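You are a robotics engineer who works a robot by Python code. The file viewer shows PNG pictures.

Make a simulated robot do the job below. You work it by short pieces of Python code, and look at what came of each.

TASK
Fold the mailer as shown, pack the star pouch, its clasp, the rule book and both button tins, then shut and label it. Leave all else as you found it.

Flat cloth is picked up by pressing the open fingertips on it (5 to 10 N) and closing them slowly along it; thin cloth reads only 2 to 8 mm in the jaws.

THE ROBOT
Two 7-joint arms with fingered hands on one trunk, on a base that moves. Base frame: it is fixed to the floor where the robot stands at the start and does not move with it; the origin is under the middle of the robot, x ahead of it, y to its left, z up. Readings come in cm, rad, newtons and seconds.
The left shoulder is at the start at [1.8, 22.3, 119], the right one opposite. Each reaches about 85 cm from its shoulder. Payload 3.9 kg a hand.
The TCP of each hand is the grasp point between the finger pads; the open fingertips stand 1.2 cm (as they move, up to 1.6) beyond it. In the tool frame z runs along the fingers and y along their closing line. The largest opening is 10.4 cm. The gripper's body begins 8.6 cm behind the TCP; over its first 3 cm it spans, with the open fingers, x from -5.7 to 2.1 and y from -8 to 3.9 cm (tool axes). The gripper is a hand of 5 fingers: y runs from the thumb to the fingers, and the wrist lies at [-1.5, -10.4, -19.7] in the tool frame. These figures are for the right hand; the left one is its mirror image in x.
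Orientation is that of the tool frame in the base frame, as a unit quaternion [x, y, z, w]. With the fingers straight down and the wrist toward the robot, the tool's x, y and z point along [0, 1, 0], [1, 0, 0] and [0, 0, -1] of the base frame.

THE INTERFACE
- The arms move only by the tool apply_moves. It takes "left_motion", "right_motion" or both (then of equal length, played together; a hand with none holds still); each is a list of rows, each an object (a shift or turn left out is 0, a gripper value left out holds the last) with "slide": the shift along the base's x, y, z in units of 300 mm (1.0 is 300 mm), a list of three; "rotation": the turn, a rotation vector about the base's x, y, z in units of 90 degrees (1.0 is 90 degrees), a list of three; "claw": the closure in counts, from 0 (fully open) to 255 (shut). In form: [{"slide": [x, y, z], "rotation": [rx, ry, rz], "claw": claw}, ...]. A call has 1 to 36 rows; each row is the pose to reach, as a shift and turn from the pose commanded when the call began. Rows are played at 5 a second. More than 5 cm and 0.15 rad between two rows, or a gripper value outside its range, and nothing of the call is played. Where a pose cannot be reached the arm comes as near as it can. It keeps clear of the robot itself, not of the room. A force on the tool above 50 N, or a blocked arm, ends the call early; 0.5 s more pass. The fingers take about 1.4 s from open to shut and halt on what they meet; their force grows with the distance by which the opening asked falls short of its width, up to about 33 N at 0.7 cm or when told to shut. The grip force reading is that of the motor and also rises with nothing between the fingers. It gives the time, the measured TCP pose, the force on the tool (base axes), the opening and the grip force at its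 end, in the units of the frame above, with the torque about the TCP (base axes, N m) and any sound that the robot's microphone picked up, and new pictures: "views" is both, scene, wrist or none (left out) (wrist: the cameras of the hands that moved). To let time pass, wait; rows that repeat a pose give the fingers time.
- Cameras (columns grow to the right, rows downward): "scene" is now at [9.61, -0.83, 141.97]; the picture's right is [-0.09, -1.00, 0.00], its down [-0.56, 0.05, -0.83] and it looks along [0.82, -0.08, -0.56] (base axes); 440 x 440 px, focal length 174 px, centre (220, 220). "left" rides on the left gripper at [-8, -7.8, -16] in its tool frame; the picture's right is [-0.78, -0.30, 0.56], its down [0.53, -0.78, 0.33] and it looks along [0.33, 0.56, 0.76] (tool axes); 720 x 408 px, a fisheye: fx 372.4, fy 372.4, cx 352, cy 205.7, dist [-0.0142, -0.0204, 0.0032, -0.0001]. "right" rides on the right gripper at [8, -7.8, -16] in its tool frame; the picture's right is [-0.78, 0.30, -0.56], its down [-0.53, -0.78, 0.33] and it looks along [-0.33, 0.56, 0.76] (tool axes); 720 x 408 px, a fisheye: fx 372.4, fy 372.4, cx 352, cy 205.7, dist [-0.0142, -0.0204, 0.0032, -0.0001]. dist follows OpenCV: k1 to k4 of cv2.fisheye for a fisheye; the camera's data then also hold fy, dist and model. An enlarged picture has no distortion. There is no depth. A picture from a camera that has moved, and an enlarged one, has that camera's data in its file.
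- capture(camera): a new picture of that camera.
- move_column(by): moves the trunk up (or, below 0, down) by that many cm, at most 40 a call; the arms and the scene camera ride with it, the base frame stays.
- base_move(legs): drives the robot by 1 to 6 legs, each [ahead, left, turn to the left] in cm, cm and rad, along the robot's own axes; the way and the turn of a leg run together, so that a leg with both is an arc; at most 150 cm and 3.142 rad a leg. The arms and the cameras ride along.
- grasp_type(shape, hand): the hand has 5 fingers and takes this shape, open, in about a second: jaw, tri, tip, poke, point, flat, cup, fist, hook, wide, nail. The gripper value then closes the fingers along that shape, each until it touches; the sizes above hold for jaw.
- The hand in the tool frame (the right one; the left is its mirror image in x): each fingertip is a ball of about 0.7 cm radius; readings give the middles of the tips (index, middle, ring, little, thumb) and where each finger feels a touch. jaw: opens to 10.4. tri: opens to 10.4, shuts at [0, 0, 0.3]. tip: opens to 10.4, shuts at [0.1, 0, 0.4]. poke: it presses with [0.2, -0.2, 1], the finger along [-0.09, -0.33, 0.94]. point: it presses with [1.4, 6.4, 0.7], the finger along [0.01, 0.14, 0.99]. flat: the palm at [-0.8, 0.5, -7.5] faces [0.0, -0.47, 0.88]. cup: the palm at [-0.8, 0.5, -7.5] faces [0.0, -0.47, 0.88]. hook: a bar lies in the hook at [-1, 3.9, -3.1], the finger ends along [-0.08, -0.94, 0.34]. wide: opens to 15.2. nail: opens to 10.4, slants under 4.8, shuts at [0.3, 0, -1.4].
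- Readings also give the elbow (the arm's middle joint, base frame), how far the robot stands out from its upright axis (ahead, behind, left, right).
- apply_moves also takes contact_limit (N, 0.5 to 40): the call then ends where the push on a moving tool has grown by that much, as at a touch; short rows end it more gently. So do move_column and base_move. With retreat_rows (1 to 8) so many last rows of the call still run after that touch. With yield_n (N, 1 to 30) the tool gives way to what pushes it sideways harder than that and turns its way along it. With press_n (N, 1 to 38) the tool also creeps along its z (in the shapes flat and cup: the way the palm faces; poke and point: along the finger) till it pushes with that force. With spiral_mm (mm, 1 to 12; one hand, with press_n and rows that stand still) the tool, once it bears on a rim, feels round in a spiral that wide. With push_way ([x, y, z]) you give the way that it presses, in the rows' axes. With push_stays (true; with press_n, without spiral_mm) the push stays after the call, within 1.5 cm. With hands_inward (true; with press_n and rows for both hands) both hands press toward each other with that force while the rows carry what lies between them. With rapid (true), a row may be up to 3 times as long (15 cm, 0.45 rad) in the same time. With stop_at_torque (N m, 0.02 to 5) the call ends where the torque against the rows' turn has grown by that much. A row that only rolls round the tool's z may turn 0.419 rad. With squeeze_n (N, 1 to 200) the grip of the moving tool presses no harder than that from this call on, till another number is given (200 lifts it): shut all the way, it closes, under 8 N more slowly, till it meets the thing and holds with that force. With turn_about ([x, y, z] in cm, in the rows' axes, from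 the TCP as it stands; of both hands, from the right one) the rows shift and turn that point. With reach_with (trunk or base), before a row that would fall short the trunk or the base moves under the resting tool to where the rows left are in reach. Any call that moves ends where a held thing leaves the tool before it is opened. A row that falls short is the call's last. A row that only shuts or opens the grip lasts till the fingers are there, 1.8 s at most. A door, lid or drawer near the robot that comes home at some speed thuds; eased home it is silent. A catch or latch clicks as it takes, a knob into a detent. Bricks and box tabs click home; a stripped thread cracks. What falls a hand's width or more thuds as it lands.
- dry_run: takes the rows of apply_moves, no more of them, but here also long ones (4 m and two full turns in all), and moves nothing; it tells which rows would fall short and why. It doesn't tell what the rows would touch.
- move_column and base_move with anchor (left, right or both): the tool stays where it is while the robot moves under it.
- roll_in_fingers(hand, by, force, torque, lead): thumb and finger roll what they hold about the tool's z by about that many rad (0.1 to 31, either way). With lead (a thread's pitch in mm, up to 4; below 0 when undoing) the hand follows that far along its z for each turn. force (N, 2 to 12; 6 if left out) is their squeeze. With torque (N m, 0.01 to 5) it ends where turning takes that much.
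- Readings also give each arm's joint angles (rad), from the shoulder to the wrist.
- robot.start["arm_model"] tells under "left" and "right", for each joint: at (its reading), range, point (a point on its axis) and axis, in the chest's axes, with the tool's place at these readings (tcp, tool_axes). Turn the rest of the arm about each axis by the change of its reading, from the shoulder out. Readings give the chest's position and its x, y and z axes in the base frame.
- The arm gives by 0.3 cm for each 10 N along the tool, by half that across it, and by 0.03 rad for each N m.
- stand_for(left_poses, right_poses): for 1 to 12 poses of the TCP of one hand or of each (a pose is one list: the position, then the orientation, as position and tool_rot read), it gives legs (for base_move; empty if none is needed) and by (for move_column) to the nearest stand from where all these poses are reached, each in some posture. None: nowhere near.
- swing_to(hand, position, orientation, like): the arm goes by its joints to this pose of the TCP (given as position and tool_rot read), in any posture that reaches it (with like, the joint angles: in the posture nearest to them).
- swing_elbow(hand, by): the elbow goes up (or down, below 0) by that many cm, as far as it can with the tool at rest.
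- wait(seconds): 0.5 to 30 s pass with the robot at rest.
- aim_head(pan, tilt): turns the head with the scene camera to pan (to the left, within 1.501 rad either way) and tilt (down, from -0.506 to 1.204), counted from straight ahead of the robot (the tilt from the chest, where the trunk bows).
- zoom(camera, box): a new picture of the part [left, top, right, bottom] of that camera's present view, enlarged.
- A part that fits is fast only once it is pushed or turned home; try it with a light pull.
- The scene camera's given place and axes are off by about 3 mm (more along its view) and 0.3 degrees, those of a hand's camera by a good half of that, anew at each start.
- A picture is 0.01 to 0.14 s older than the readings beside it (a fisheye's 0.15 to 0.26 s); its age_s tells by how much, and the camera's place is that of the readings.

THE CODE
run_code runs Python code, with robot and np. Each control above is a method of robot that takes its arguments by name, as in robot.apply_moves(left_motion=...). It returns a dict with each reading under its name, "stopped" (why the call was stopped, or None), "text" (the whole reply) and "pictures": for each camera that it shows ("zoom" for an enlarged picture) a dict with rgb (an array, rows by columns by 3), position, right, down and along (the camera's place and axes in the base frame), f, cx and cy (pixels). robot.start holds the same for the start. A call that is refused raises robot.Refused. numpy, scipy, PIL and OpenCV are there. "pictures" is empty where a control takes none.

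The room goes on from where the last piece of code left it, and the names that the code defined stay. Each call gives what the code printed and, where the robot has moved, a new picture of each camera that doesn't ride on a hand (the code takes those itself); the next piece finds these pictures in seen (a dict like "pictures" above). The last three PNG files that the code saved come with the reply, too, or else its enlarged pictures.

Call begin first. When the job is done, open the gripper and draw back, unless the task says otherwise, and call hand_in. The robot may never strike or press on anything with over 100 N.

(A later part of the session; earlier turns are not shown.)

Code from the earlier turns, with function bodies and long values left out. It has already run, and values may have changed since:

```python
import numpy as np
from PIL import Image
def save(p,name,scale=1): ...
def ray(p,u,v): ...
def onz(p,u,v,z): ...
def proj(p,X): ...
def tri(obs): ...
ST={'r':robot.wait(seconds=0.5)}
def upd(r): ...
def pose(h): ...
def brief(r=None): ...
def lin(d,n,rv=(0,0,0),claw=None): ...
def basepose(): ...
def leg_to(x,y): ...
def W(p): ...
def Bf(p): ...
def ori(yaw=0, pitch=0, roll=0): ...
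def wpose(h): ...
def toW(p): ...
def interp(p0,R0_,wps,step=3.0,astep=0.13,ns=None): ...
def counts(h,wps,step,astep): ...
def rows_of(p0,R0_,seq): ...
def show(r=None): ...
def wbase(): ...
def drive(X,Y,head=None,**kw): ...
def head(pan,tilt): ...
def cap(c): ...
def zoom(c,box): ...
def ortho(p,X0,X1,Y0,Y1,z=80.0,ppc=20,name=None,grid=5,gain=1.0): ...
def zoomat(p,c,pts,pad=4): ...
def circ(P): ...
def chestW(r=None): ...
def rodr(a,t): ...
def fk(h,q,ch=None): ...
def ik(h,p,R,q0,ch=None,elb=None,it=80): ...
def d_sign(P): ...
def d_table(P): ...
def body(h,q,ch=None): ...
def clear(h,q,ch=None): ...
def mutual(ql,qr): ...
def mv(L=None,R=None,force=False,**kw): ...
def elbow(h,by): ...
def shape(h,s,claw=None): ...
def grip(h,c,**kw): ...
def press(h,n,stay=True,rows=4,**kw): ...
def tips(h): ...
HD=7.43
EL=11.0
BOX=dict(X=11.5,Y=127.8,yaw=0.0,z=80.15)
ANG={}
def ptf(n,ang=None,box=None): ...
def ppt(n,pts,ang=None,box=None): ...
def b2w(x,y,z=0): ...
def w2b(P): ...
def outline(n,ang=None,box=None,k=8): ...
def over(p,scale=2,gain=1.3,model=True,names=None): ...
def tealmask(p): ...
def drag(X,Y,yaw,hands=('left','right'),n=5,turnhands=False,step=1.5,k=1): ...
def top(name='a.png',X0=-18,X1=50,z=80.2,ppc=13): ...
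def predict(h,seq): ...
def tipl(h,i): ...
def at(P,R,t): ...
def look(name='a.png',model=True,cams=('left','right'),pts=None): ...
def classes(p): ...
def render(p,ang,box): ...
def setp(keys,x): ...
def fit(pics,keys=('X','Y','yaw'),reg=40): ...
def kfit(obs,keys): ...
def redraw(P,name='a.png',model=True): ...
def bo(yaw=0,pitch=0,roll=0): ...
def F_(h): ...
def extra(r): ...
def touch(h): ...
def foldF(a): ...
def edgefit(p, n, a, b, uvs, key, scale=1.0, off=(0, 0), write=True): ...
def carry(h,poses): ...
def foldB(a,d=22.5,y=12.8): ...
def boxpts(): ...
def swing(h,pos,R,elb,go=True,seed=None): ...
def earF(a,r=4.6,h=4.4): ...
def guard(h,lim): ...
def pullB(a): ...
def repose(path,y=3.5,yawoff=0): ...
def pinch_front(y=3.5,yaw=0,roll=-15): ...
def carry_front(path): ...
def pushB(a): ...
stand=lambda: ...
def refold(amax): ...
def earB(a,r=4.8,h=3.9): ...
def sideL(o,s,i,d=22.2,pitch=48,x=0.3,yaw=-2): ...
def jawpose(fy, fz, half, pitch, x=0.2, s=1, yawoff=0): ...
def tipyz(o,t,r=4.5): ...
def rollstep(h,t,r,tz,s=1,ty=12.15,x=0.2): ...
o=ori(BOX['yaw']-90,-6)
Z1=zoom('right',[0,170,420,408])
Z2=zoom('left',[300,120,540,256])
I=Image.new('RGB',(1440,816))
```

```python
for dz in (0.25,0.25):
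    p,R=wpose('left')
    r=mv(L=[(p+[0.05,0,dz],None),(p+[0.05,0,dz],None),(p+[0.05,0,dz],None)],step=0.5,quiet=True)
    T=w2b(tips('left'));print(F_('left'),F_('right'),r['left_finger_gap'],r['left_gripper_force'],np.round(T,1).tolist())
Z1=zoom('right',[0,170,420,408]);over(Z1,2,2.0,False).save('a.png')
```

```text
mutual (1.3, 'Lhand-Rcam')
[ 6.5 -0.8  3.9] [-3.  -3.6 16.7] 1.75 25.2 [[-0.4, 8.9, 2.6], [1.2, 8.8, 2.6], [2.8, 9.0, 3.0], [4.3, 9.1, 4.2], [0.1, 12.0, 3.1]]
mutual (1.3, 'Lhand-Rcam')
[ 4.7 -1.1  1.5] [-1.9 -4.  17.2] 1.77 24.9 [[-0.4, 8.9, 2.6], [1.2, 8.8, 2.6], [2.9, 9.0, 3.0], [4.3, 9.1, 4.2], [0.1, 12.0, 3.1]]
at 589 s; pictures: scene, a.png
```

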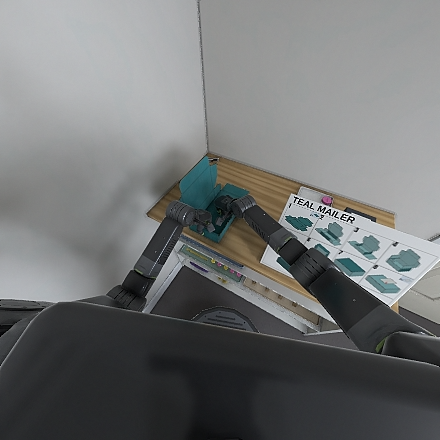

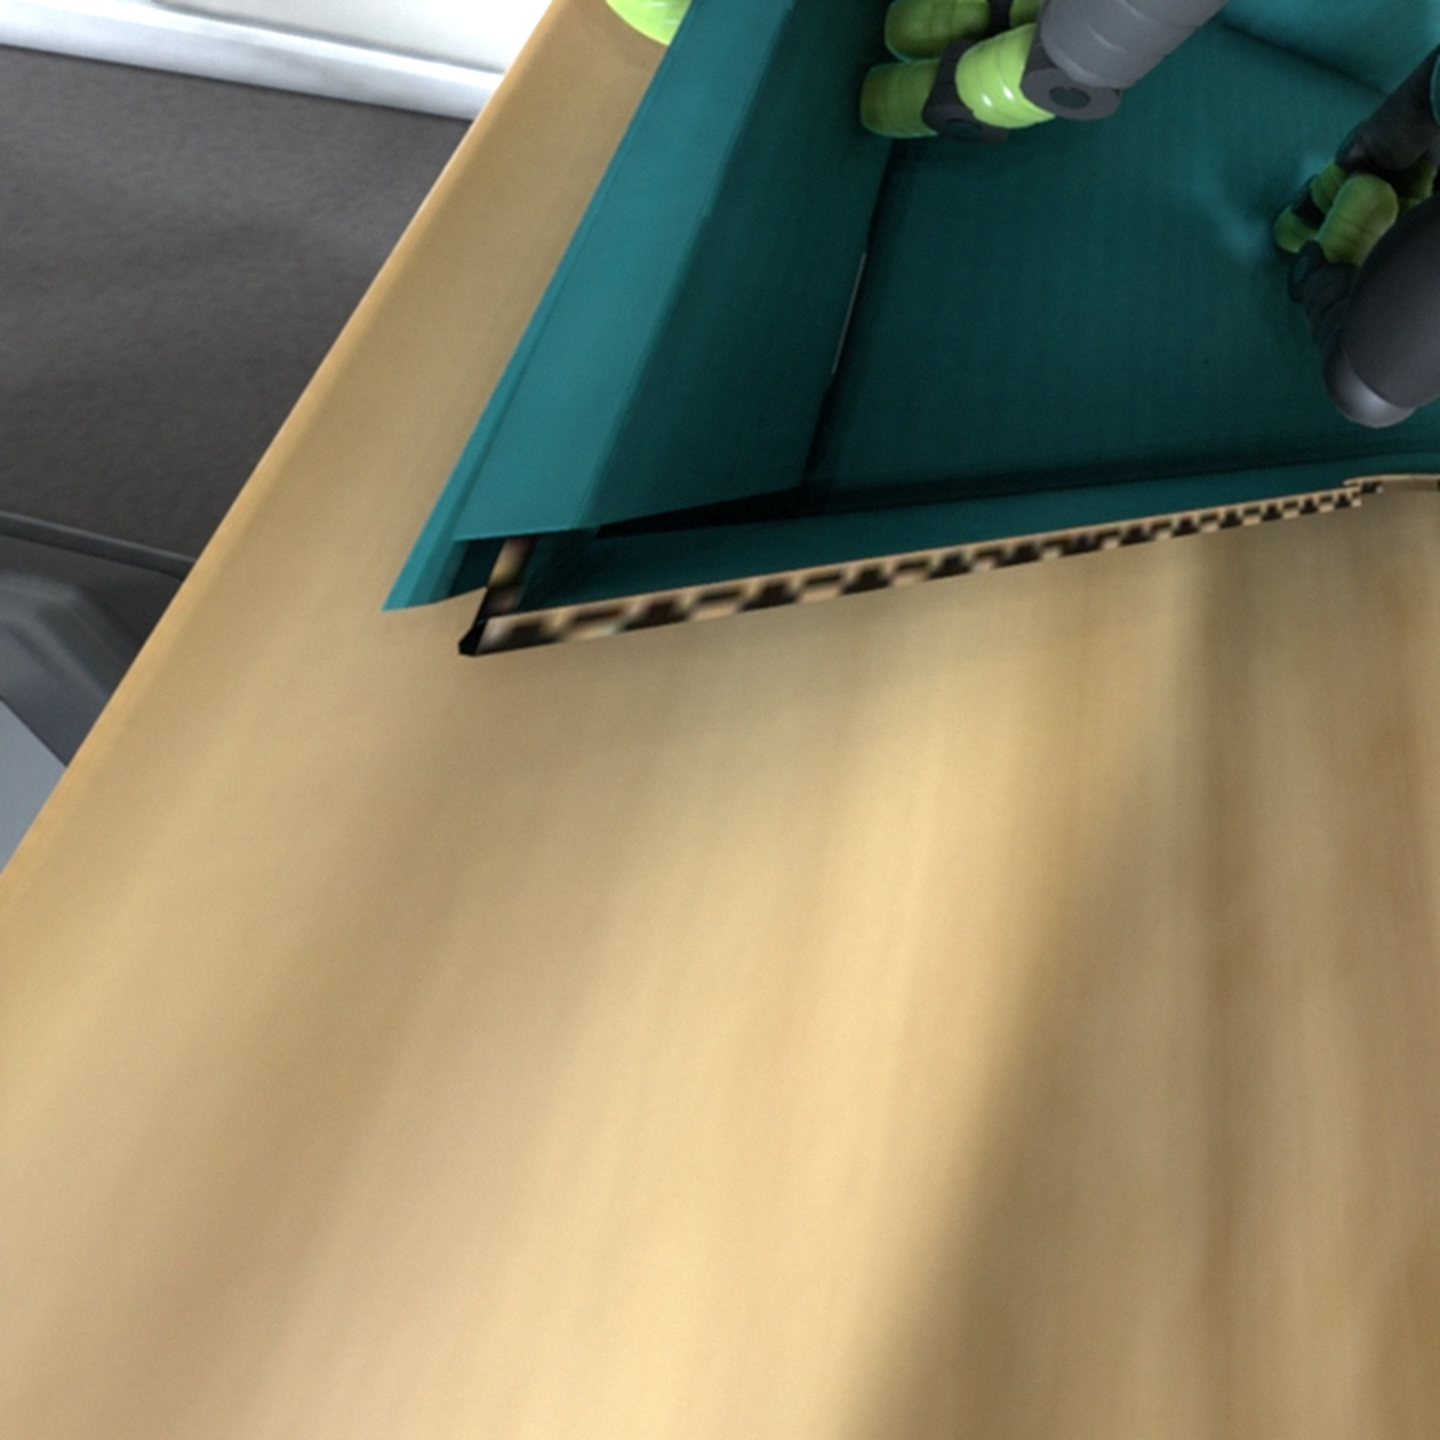

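```python
def onbx(p,u,v,ax,val):
    o,d=ray(p,u,v);ob=w2b(o);db=w2b(o+d)-ob;return ob+db*(val-ob[ax])/db[ax]
print(w2b(Z1['position']))
print('strip outer corner',onbx(Z1,385/2,610/2,2,6.2))
print('strip inner corner',onbx(Z1,440/2,600/2,2,6.4))
print('ear top root',onbx(Z1,495/2,610/2,2,5.8),'front wall top end',onbx(Z1,470/2,650/2,2,6.05))
for z in (5.5,6.0,6.5): print(z,'facet start',onbx(Z1,455/2,540/2,2,z),'kink',onbx(Z1,590/2,528/2,2,z))
print('bottom corner',onbx(Z1,805/2,485/2,2,0.4),'tab',onbx(Z1,865/2,255/2,2,0.2),onbx(Z1,833/2,372/2,2,0.2))
Zl=zoom('left',[300,120,540,256])
print(tri([(Z1,590/2,528/2),(Z2,916/2,678/2)]),w2b(tri([(Z1,590/2,528/2),(Z2,916/2,678/2)])[0]))
print(w2b(tri([(Z1,455/2,540/2),(Z2,955/2,741/2)])[0]),w2b(tri([(Z1,385/2,610/2),(Z2,1025/2,728/2)])[0]),w2b(tri([(Z1,470/2,650/2),(Z2,1030/2,655/2)])[0]))
```

```text
[-6.86  9.93 15.  ]
strip outer corner [-7.28 11.33  6.2 ]
strip inner corner [-7.25 11.06  6.4 ]
ear top root [-7.4  10.82  5.8 ] front wall top end [-7.63 10.83  6.05]
5.5 facet start [-6.87 11.26  5.5 ] kink [-6.87 10.48  5.5 ]
6.0 facet start [-6.87 11.19  6.  ] kink [-6.87 10.45  6.  ]
6.5 facet start [-6.87 11.12  6.5 ] kink [-6.87 10.42  6.5 ]
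bottom corner [-6.53  8.43  0.4 ] tab [-2.51  8.47  0.2 ] [-4.72  8.46  0.2 ]
(array([ -6.95, 117.78,  86.47]), array([0.11, 0.11])) [-6.98 10.42  6.32]
[-6.99 11.1   6.6 ] [-7.39 11.26  6.54] [-7.7  10.78  6.4 ]
at 589 s; pictures: 704_zoom.png
```

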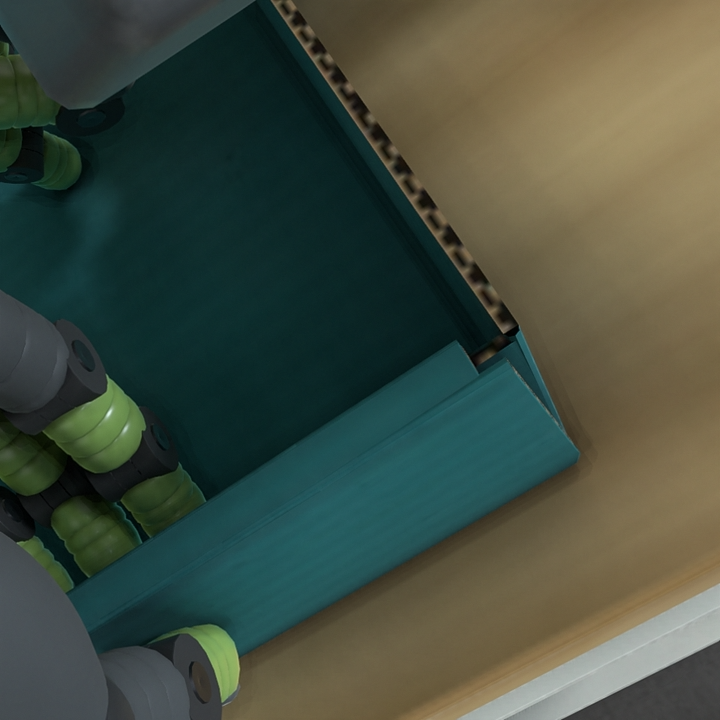

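```python
def st(h='left'):
    r=ST['r'];T=w2b(tips(h));print(F_('left'),F_('right'),'gap',r[h+'_finger_gap'],'g',r[h+'_gripper_force'],np.round(T[[0,1,4]],1).tolist())
def pin(yc,zc,pitch,c=255,n=2,h='left',s=1,x=0.2,**kw):
    w=at(b2w(x,yc*s,zc),ori(BOX['yaw']-90*s,pitch),np.array([0,0,0.38]))
    r=mv(**{h[0].upper():[(w[0],w[1],c)]*n},step=0.4,astep=0.05,quiet=True,**kw); st(h); return r
pin(10.4,2.8,-6,squeeze_n=6,n=3)
pin(10.2,2.2,-13)
pin(10.1,1.8,-16)
Z1=zoom('right',[0,170,420,408]);over(Z1,1.5,2.0,False).save('a.png')
```

```text
mutual (1.3, 'Lhand-Rcam')
[ 1.7 -1.6  0.6] [-1.2 -2.7 16.4] gap 1.98 g 6.1 [[-0.4, 9.0, 2.7], [1.3, 9.0, 2.9], [0.2, 12.2, 3.1]]
mutual (0.5, 'Lcam-Rcam')
[-1.1 -0.1 10.1] [-1.5 -4.8 15.1] gap 2.21 g 5.9 [[-0.4, 8.7, 2.3], [1.2, 8.6, 2.4], [0.2, 12.1, 3.1]]
mutual (-0.4, 'Lcam-Rcam')
[-1.9 -1.3 14.6] [-1.3 -2.4 14.9] gap 2.44 g 6.5 [[-0.2, 8.5, 1.5], [1.4, 8.2, 1.5], [0.4, 12.0, 2.5]]
at 592 s; pictures: scene, a.png
```

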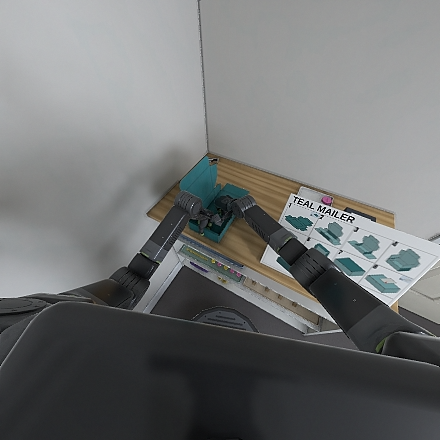

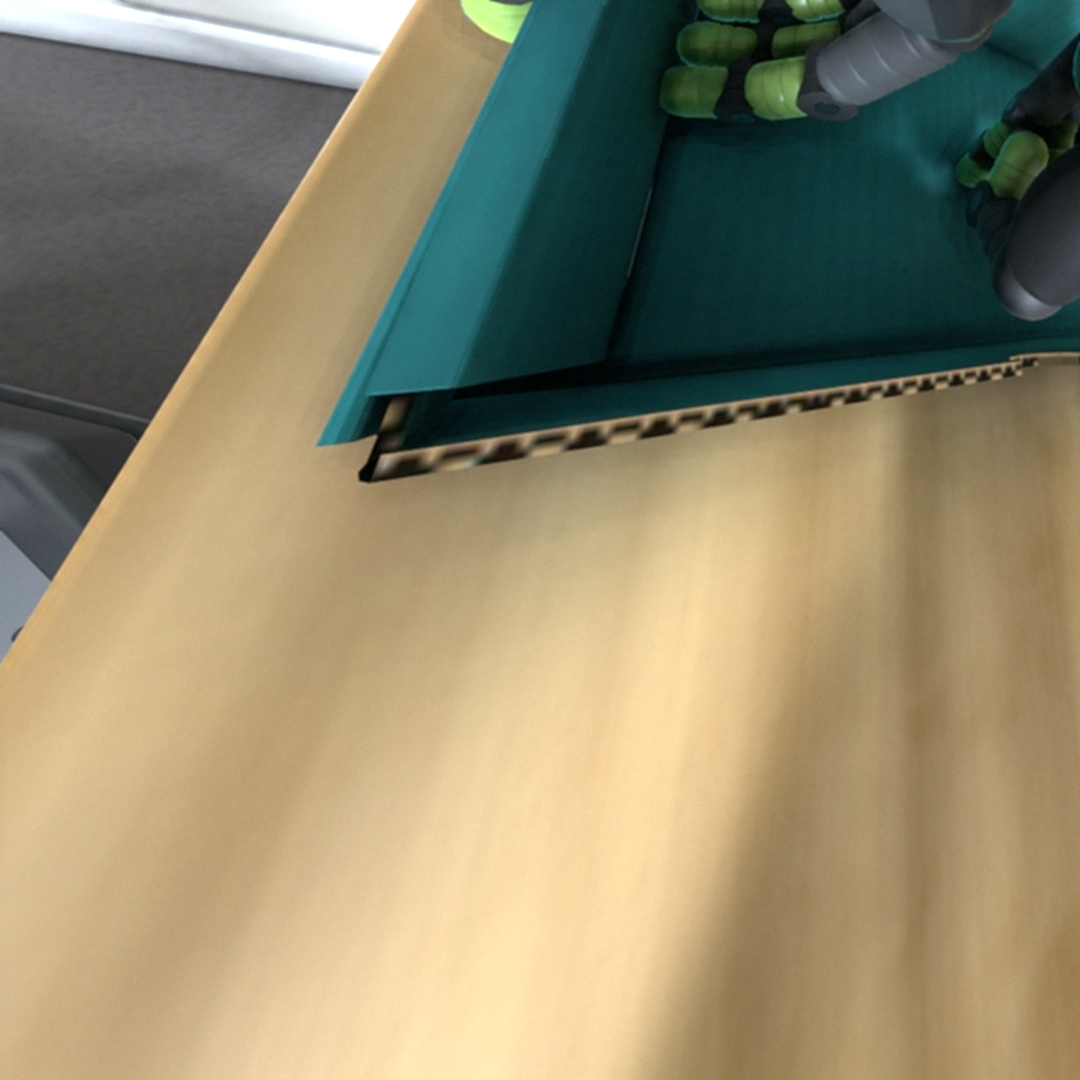

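```python
pin(10.25,2.2,-15,squeeze_n=200,n=3)
pin(10.45,2.4,-9)
pin(10.6,2.5,-3)
Z1=zoom('right',[0,170,420,408]);over(Z1,1.5,2.0,False).save('a.png')
```

```text
mutual (0.1, 'Lcam-Rcam')
  > heard: click, click
[-7.1 -1.9  9.4] [ 1.6 -1.3 15.3] gap 1.31 g 32.8 [[0.1, 9.8, 1.7], [1.1, 9.7, 1.7], [0.2, 11.4, 2.3]]
mutual (1.3, 'Lhand-Rcam')
[-5.6 -0.2 -0.8] [ 0.1 -1.4 15.2] gap 1.21 g 33.2 [[-0.2, 9.7, 1.8], [1.1, 9.6, 1.8], [0.2, 11.6, 2.3]]
mutual (1.5, 'Lhand-Rcam')
[-4.1 -0.5 -1.6] [ 3.1 -0.7 18.2] gap 1.22 g 33.2 [[0.2, 9.5, 2.6], [1.4, 9.4, 2.7], [0.5, 11.3, 3.0]]
at 595 s; pictures: scene, a.png
```

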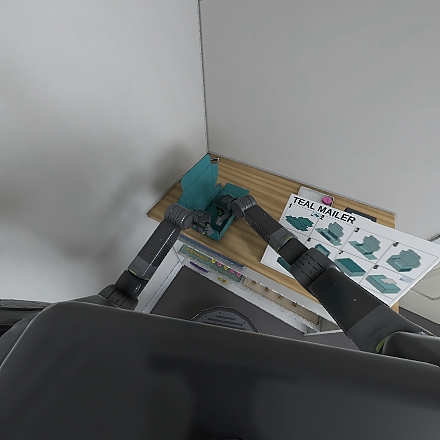

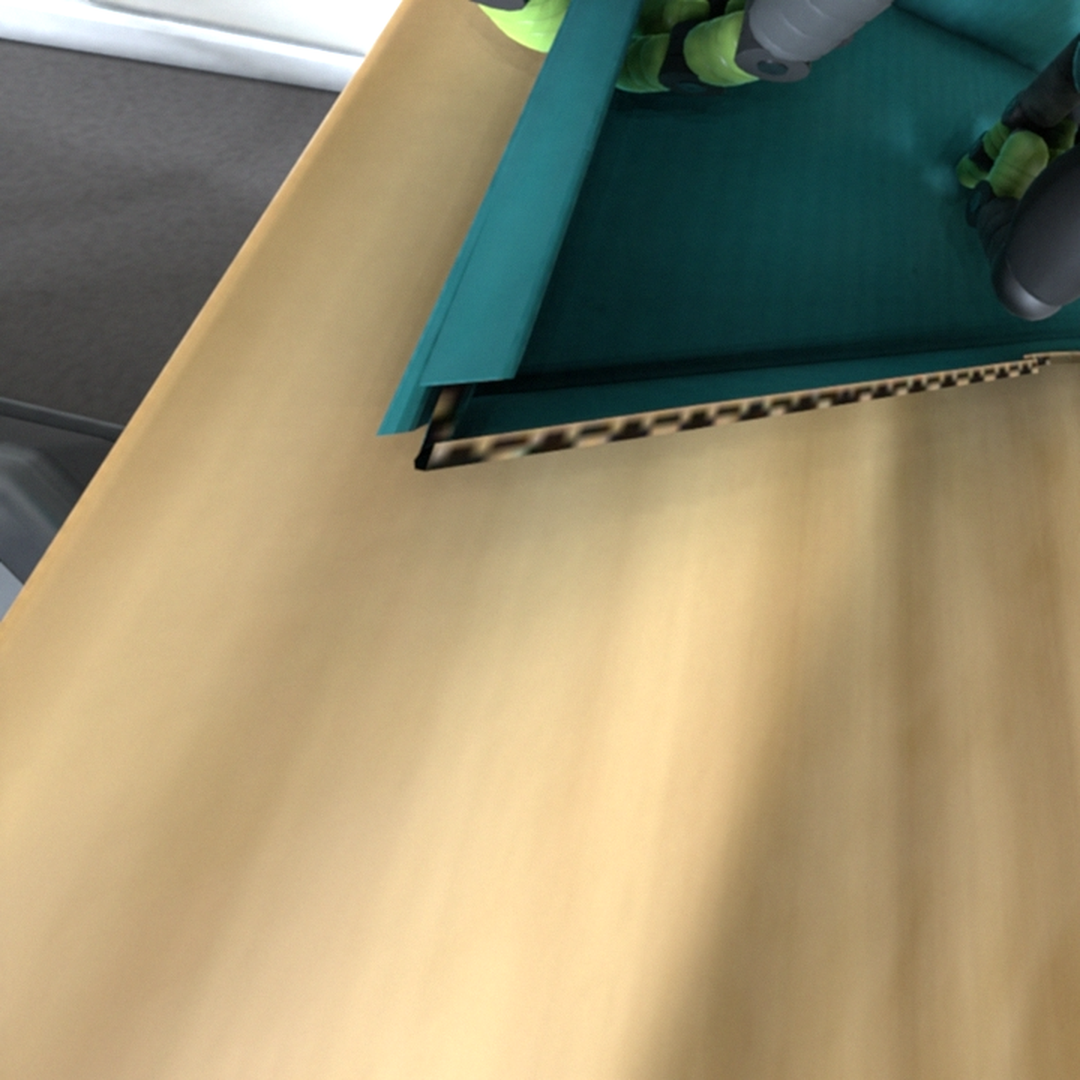

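```python
pin(10.7,2.1,-3,c=255,n=1)
grip('left',120)
p,R=wpose('left')
mv(L=[(p+[0,0,5],ori(-1,8)),(p+[-6,4,11],ori(-10,20))],step=2,quiet=True)
ANG.update(oL=90,sL=90,iL=90,B=88,F=90)
P=look('a.png',pts=boxpts());fit(P.values(),('X','Y','yaw','B','lid'));redraw(P)
Z=zoomat(cap('scene'),'scene',[b2w(x,y,z) for x in(-8,8) for y in(5,12) for z in(0,7)]); over(Z,2,1.4,False).save('b.png')
```

```text
mutual (1.5, 'Lhand-Rcam')
[-3.8  0.7 -0.4] [ 2.2 -1.1 13.7] gap 1.04 g 33.1 [[-0.2, 9.5, 2.1], [1.4, 9.5, 2.2], [0.2, 11.2, 2.5]]
  > heard: click, click
left gap 5.4 g 0.0
fit {'X': 4.2, 'Y': 124.6, 'yaw': 89.3, 'B': 86.2, 'lid': -0.1} 4979
at 601 s; pictures: scene, a.png, b.png
```

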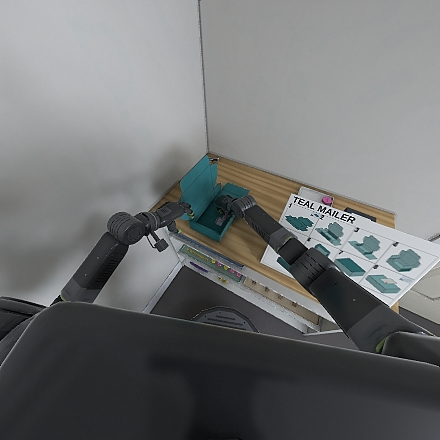

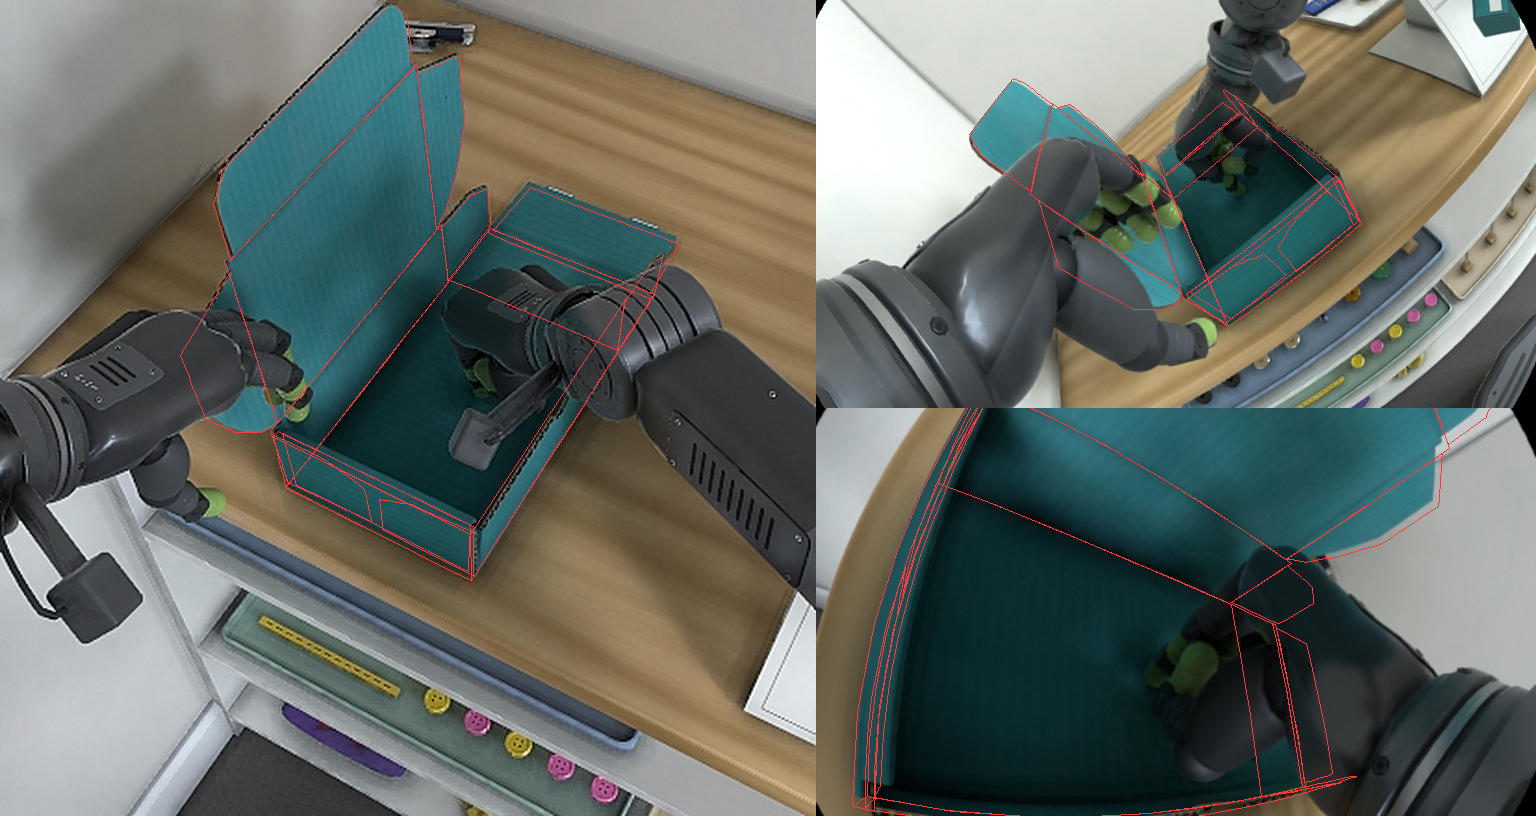

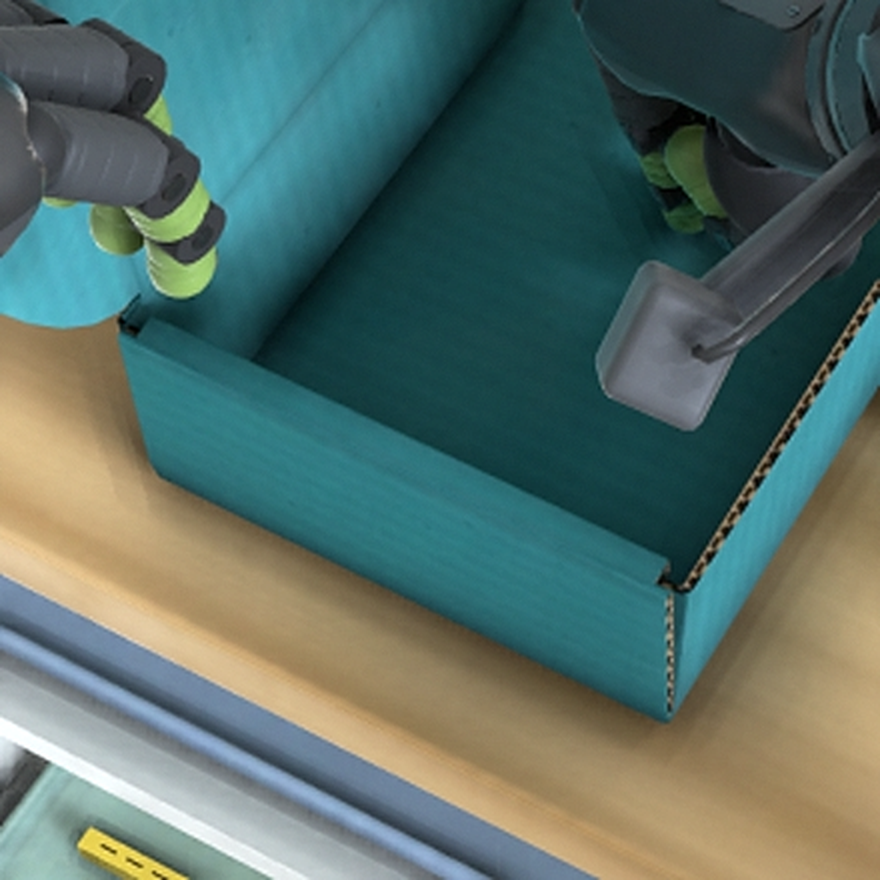

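```python
Z1=zoom('right',[0,100,420,408]);over(Z1,1.5,2.2,False).save('a.png')
print(Z1['rgb'].shape)
```

```text
(720, 720, 3)
at 601 s; pictures: a.png
```

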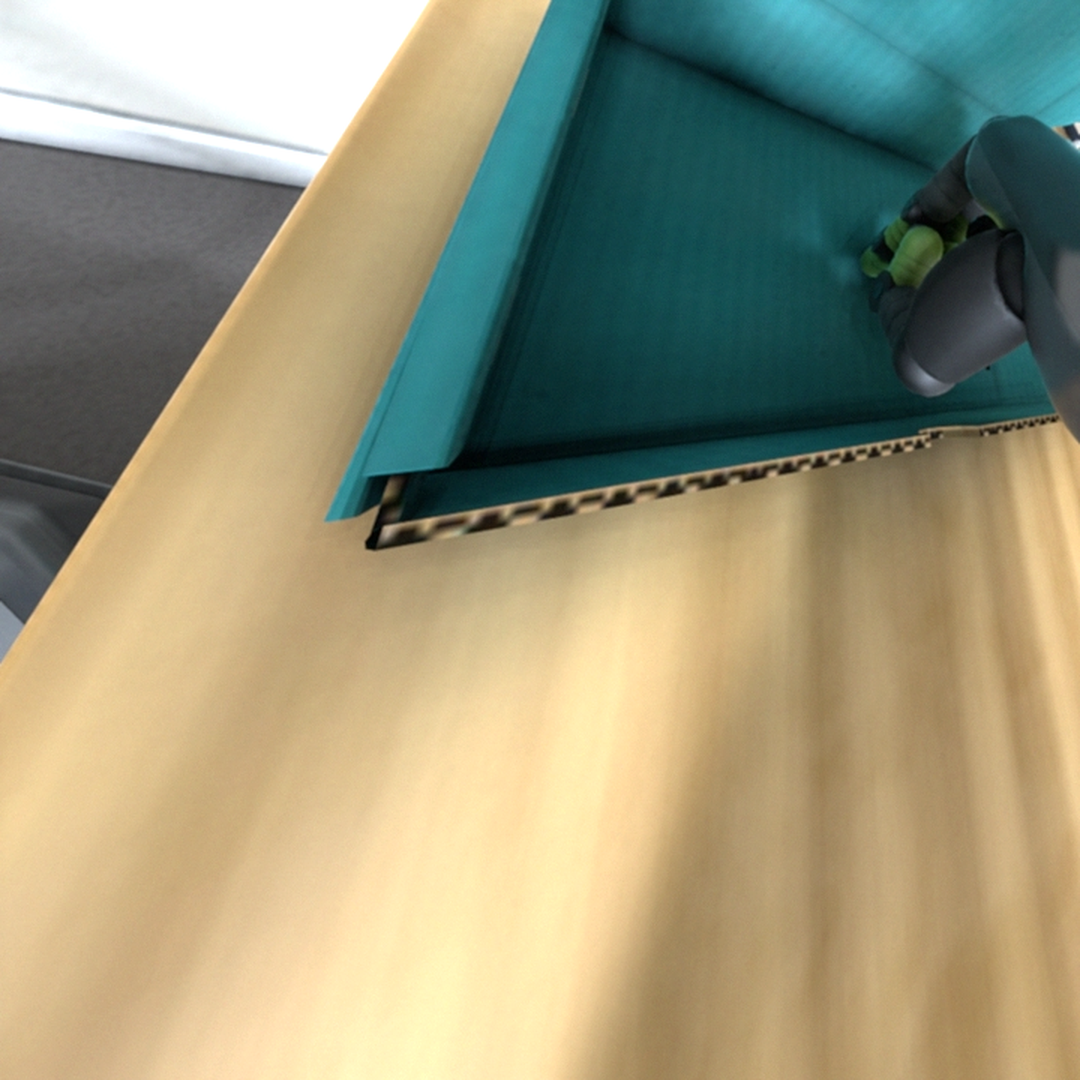

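```python
q,R=wpose('right')
mv(R=[(q+[0,0,11],None),([-8,106,97],ori(50,15))],quiet=True)
g=b2w(-1,10.9,4.2);o=ori(BOX['yaw']-90,0)
mv(L=[(g+[0,0,7],o,150),(g,o,150)],step=2,quiet=True)
grip('left',255,squeeze_n=10)
mv(L=carry('left',[(4,125,70),(3,125,50),(2,125,28)]),step=1.5,astep=0.07)
grip('left',140)
p,R=wpose('left')
mv(L=[(p+[0,0,8],None)],quiet=True)
BOX.update(X=2,Y=125,yaw=30)
mv(L=[([-12,136,98],ori(-10,15))],quiet=True)
P=look('a.png',pts=boxpts());fit(P.values(),('X','Y','yaw','B'));redraw(P)
```

```text
left gap 0.04 g 9.9
L [ -4.04 134.19  84.35] ypr [-62.   0.  -0.] F [-0.1  0.3  1.4] gap 0.05 g 10.1 elb [-37. 138. 105.]
R [ -8.06 105.85  95.92] ypr [50. 14.  0.] F [ 0.3  1.4 -0.8] gap 0.01 g 0.1 elb [-21.  67.  99.]
left gap 4.61 g 0.1
fit {'X': 3.9, 'Y': 126.3, 'yaw': 38.4, 'B': 86.7} 324
at 618 s; pictures: scene, a.png
```

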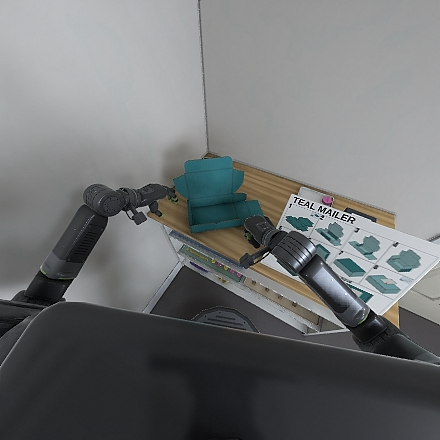

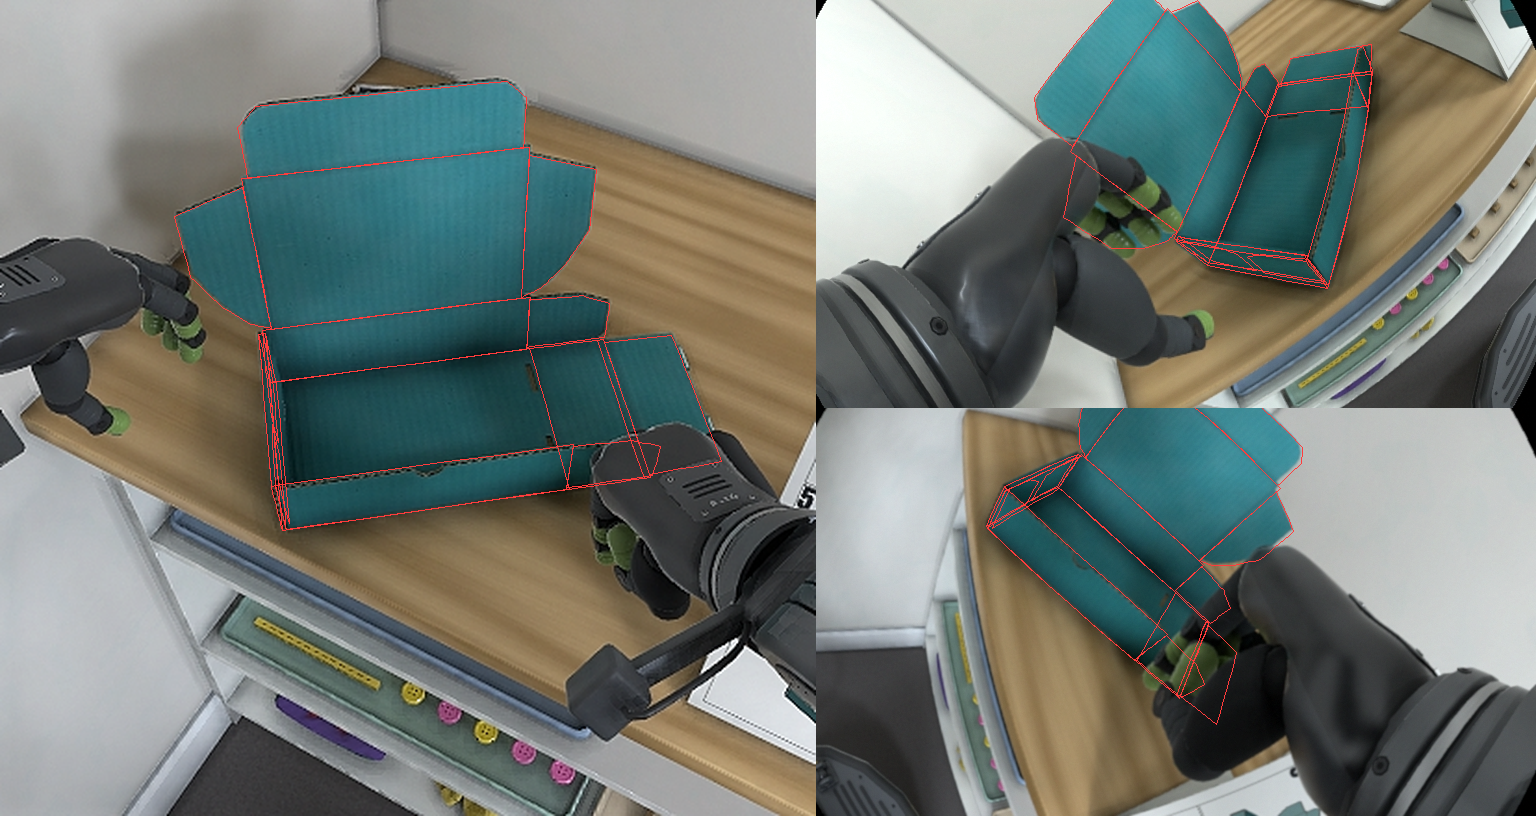

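```python
mv(R=[([-16,90,100],ori(45,20))],quiet=True)
shape('left','tri',150)
g=b2w(-HD,4,3.9);o=bo(0,0)
mv(L=[(g+[0,0,8],o)],quiet=True);mv(L=[(g,o)],step=1.5,contact_limit=5,quiet=True)
grip('left',255,squeeze_n=10)
mv(L=carry('left',[(3,128,15),(1,131,-15),(-1,134.5,-42)]),step=1.5,astep=0.07)
grip('left',150)
p,R=wpose('left')
mv(L=[(p+[0,0,8],None)],quiet=True)
BOX.update(X=-1,Y=134.5,yaw=-35)
grip('left',0);shape('left','poke')
P=look('a.png',pts=boxpts());fit(P.values(),('X','Y','yaw','B'));redraw(P)
```

```text
pred right (7.8, 'hand-sign') err 17.4 elb [-28.  45. 120.] [-0.72  1.32 -0.2   2.49 -0.24 -0.92  1.13]
  > right hand out of reach, approached as far as the arm can: row 3 (row 3: joint 4 at its end (1 is at the shoulder); short by 1.2 cm and 0.017 rad)
left gap 4.27 g 0.0
left gap 0.0 g 10.1
pred left (0.7, 'fore-lwall') err 0.0 elb [-39. 142. 108.] [ 0.73  0.64 -0.66  1.01  1.45 -1.15 -1.15]
L [ -3.66 142.36  84.06] ypr [-42.  -0.   0.] F [-0.4 -1.2  2.8] gap 0.0 g 10.1 elb [-39. 141. 108.]
R [-11.02 100.03  97.48] ypr [48. 16.  0.] F [-0.5 -0.7 -0.2] gap 0.01 g 0.1 elb [-24.  61. 100.]
  near: left (0.7, 'fore-lwall')
left gap 4.25 g 0.1
pred left (0.9, 'fore-lwall') err 0.0 elb [-40. 144. 110.] [ 0.78  0.72 -0.62  1.21  1.43 -1.27 -0.96]
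  near: left (0.8, 'fore-lwall')
left gap 9.87 g 0.1
fit {'X': 0.3, 'Y': 134.9, 'yaw': -34.9, 'B': 86.5} 349
at 645 s; pictures: scene, a.png
```

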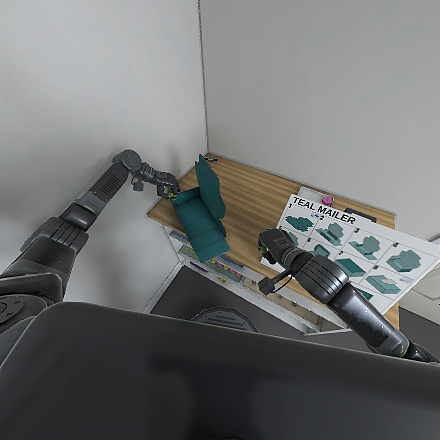

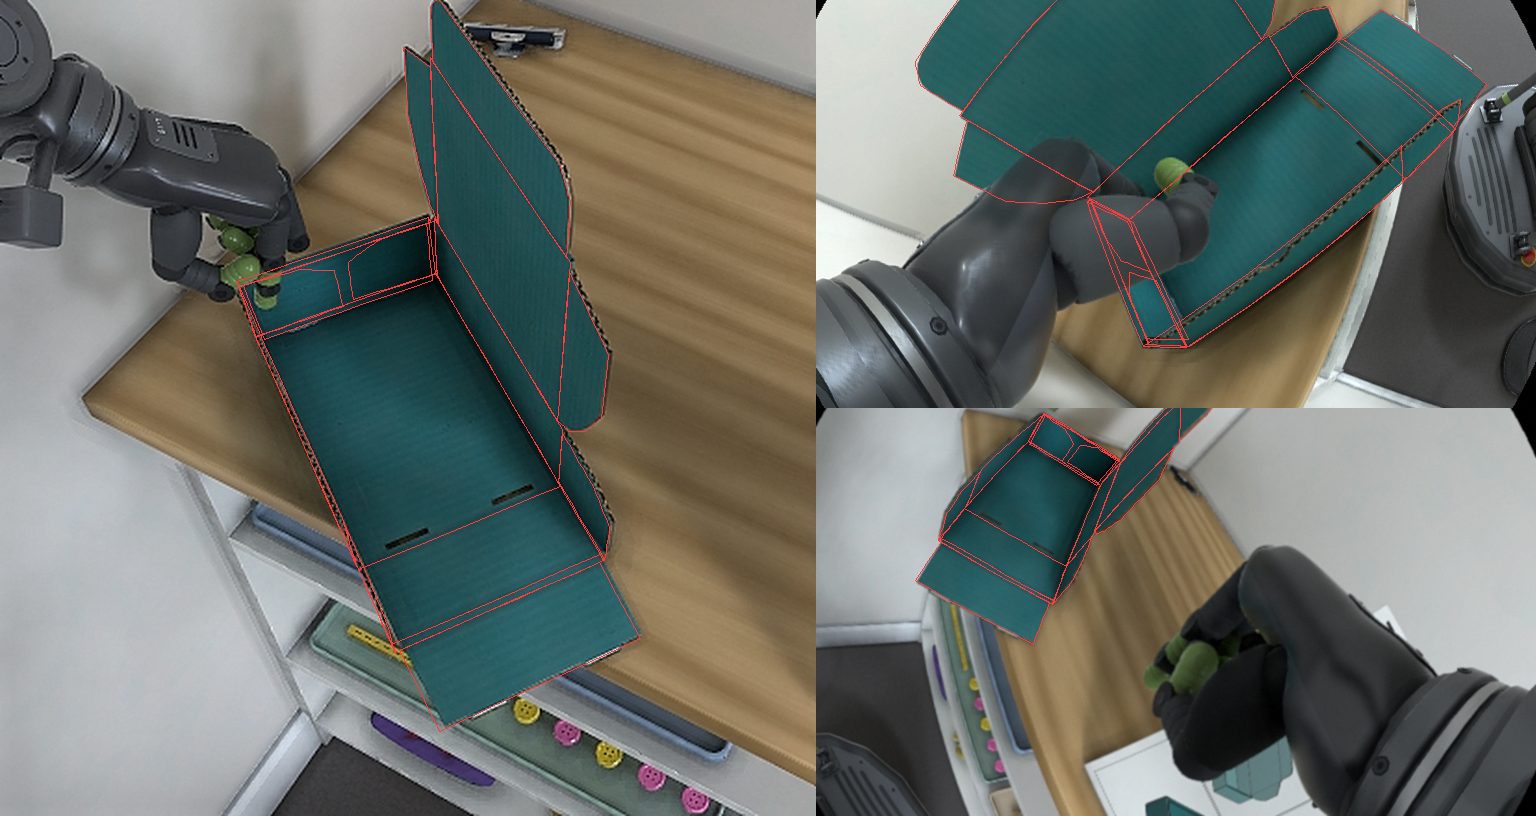

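```python
b=b2w(-1,2.5);oH=bo(-18,8)
mv(L=[([b[0],b[1],90],oH),([b[0],b[1],81.9],oH)],quiet=True)
press('left',16,rows=5)
shape('right','point')
tr=np.array([1.38,6.15,0.08]);print(tipl('right',0))
oR=bo(90+18,42)
def earFR(a,r=4.6,h=4.2): return at(ppt('eFR',[-HD-h,-(EL+r),-0.85],{**ANG,'eFR':a}),oR,tr)
wp=[at(b2w(-5,-25,14),bo(100,35),tr),at(b2w(-9.5,-22,9),oR,tr),at(b2w(-9.5,-20,4.3),oR,tr),at(b2w(-9.3,-15.6,4.2),oR,tr)]
mv(R=wp,dry=True)
```

```text
pred left (1.3, 'fore-lwall') err 0.0 elb [-33. 137. 108.] [ 0.84  0.42 -0.63  0.64  1.55 -1.21 -1.53]
  near: left (2.5, 'fore-lwall')
L [  1.18 137.19  81.27] ypr [-53.   9.   0.] F [-3.8 -2.8 15.6] gap 0.0 g 0.1 elb [-32. 137. 108.]
R [-11.16  99.89  97.46] ypr [48. 16.  0.] F [ 0.2 -0.4 -0.2] gap 0.01 g 0.2 elb [-24.  60. 100.]
[ 1.37  6.58 -0.16]
pred right (4.7, 'hand-table') err 0.0 elb [-30.  74.  95.] [ 0.12  0.16 -0.98  1.46 -0.34 -0.02  0.54]
mutual (18.6, 'Lcam-Rhand')
every row is in reach
right fingertips at the last pose, as now bent (base frame): [[114.5, 58.8, 84.7], [105.8, 55.9, 83.5], [105.2, 54.4, 83.9], [105.2, 53.3, 83.9], [110.4, 59.1, 84.6]]
at 650 s; pictures: scene
```

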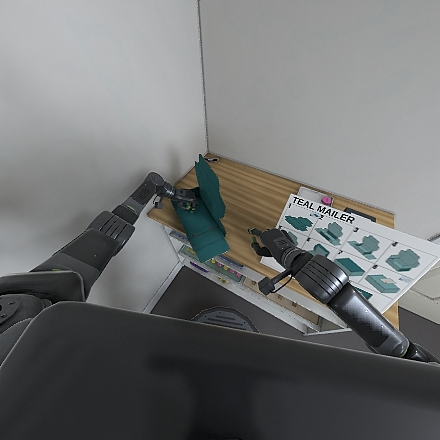

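```python
oR=bo(90+18,34)
wp=[at(b2w(-5,-25,14),bo(100,30),tr),at(b2w(-9.5,-22,9),oR,tr),at(b2w(-9.5,-20,4.3),oR,tr),at(b2w(-9.3,-15.6,4.2),oR,tr)]
mv(R=wp,step=2);print(ST['r']['right_joint angles'])
for a in (0,12,25,40,55,72,90,105,118,130):
    mv(R=[earFR(a)],step=0.8,quiet=True); print(a,F_('left'),F_('right'),touch('right')); guard('right',3.7)
ANG['eFR']=130
P=look('a.png',pts=boxpts())
mv(R=[earFR(110),earFR(90),earFR(70),at(b2w(-2,-21,8),oR,tr)],step=1.5,quiet=True)
ANG['eFR']=90
P=look('b.png',pts=boxpts())
```

```text
L [  1.4  136.95  81.27] ypr [-53.   9.   0.] F [ 1.4 -5.  16.4] gap 0.0 g 0.0 elb [-32. 136. 108.]
R [-16.38 122.15  80.86] ypr [73. 34. -0.] F [-0.8  0.5  0.2] gap 9.6 g 0.1 elb [-26.  73.  95.]
  near: left (2.9, 'fore-lwall')
[0.208, 0.211, -1.079, 1.574, -0.141, -0.279, 0.449]
  near: left (2.8, 'fore-lwall')
0 [ 1.4 -4.9 14.6] [-0.5 -0.6  0. ] ['right_touch: [[0.72, 5.97, -1.22], -, -, -, -]']
  near: left (2.9, 'fore-lwall')
12 [ 1.2 -4.3 15.6] [-0.3 -0.1  0.7] ['right_touch: [[0.84, 6.19, -1.23], -, -, -, -]']
  near: left (2.9, 'fore-lwall')
25 [-0.2 -3.2 15.6] [-1.1  0.9  0.5] ['right_touch: [[0.78, 6.42, -0.14], -, -, -, -]']
  near: left (2.8, 'fore-lwall')
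40 [ 0.5 -4.7 16.3] [-0.6 -0.1 -0.1] ['right_touch: [[0.98, 6.67, 0.39], -, -, -, -]']
  near: left (2.8, 'fore-lwall')
55 [ 1.2 -5.7 15.5] [ 0.1 -0.4 -0.2] ['right_touch: [[1.06, 6.79, 0.65], -, -, -, -]']
  near: left (2.8, 'fore-lwall')
72 [ 0.6 -5.6 15.6] [-0.3 -0.2  0.6] ['right_touch: [[1.04, 7.04, 0.49], -, -, -, -]']
  near: left (2.8, 'fore-lwall')
90 [ 0.  -5.1 16.2] [-1.1 -0.3 -0.2] ['right_touch: [[0.92, 6.97, 0.46], -, -, -, -]']
  near: left (2.8, 'fore-lwall')
105 [ 0.8 -6.6 15.6] [-0.  -0.1  0. ] ['right_touch: [[1.09, 7.0, 0.46], -, -, -, -]']
  near: left (2.8, 'fore-lwall')
118 [ 1.5 -5.2 15.5] [-0.5 -1.2  0.8] ['right_touch: [[1.87, 6.78, 0.5], -, -, -, -]']
  near: left (2.7, 'fore-lwall')
130 [ 0.9 -3.4 15. ] [ 0.1 -0.5 -0.5] ['right_touch: [[1.88, 6.8, 0.5], -, -, -, -]']
  near: left (2.6, 'fore-lwall')
at 667 s; pictures: scene, a.png, b.png
```

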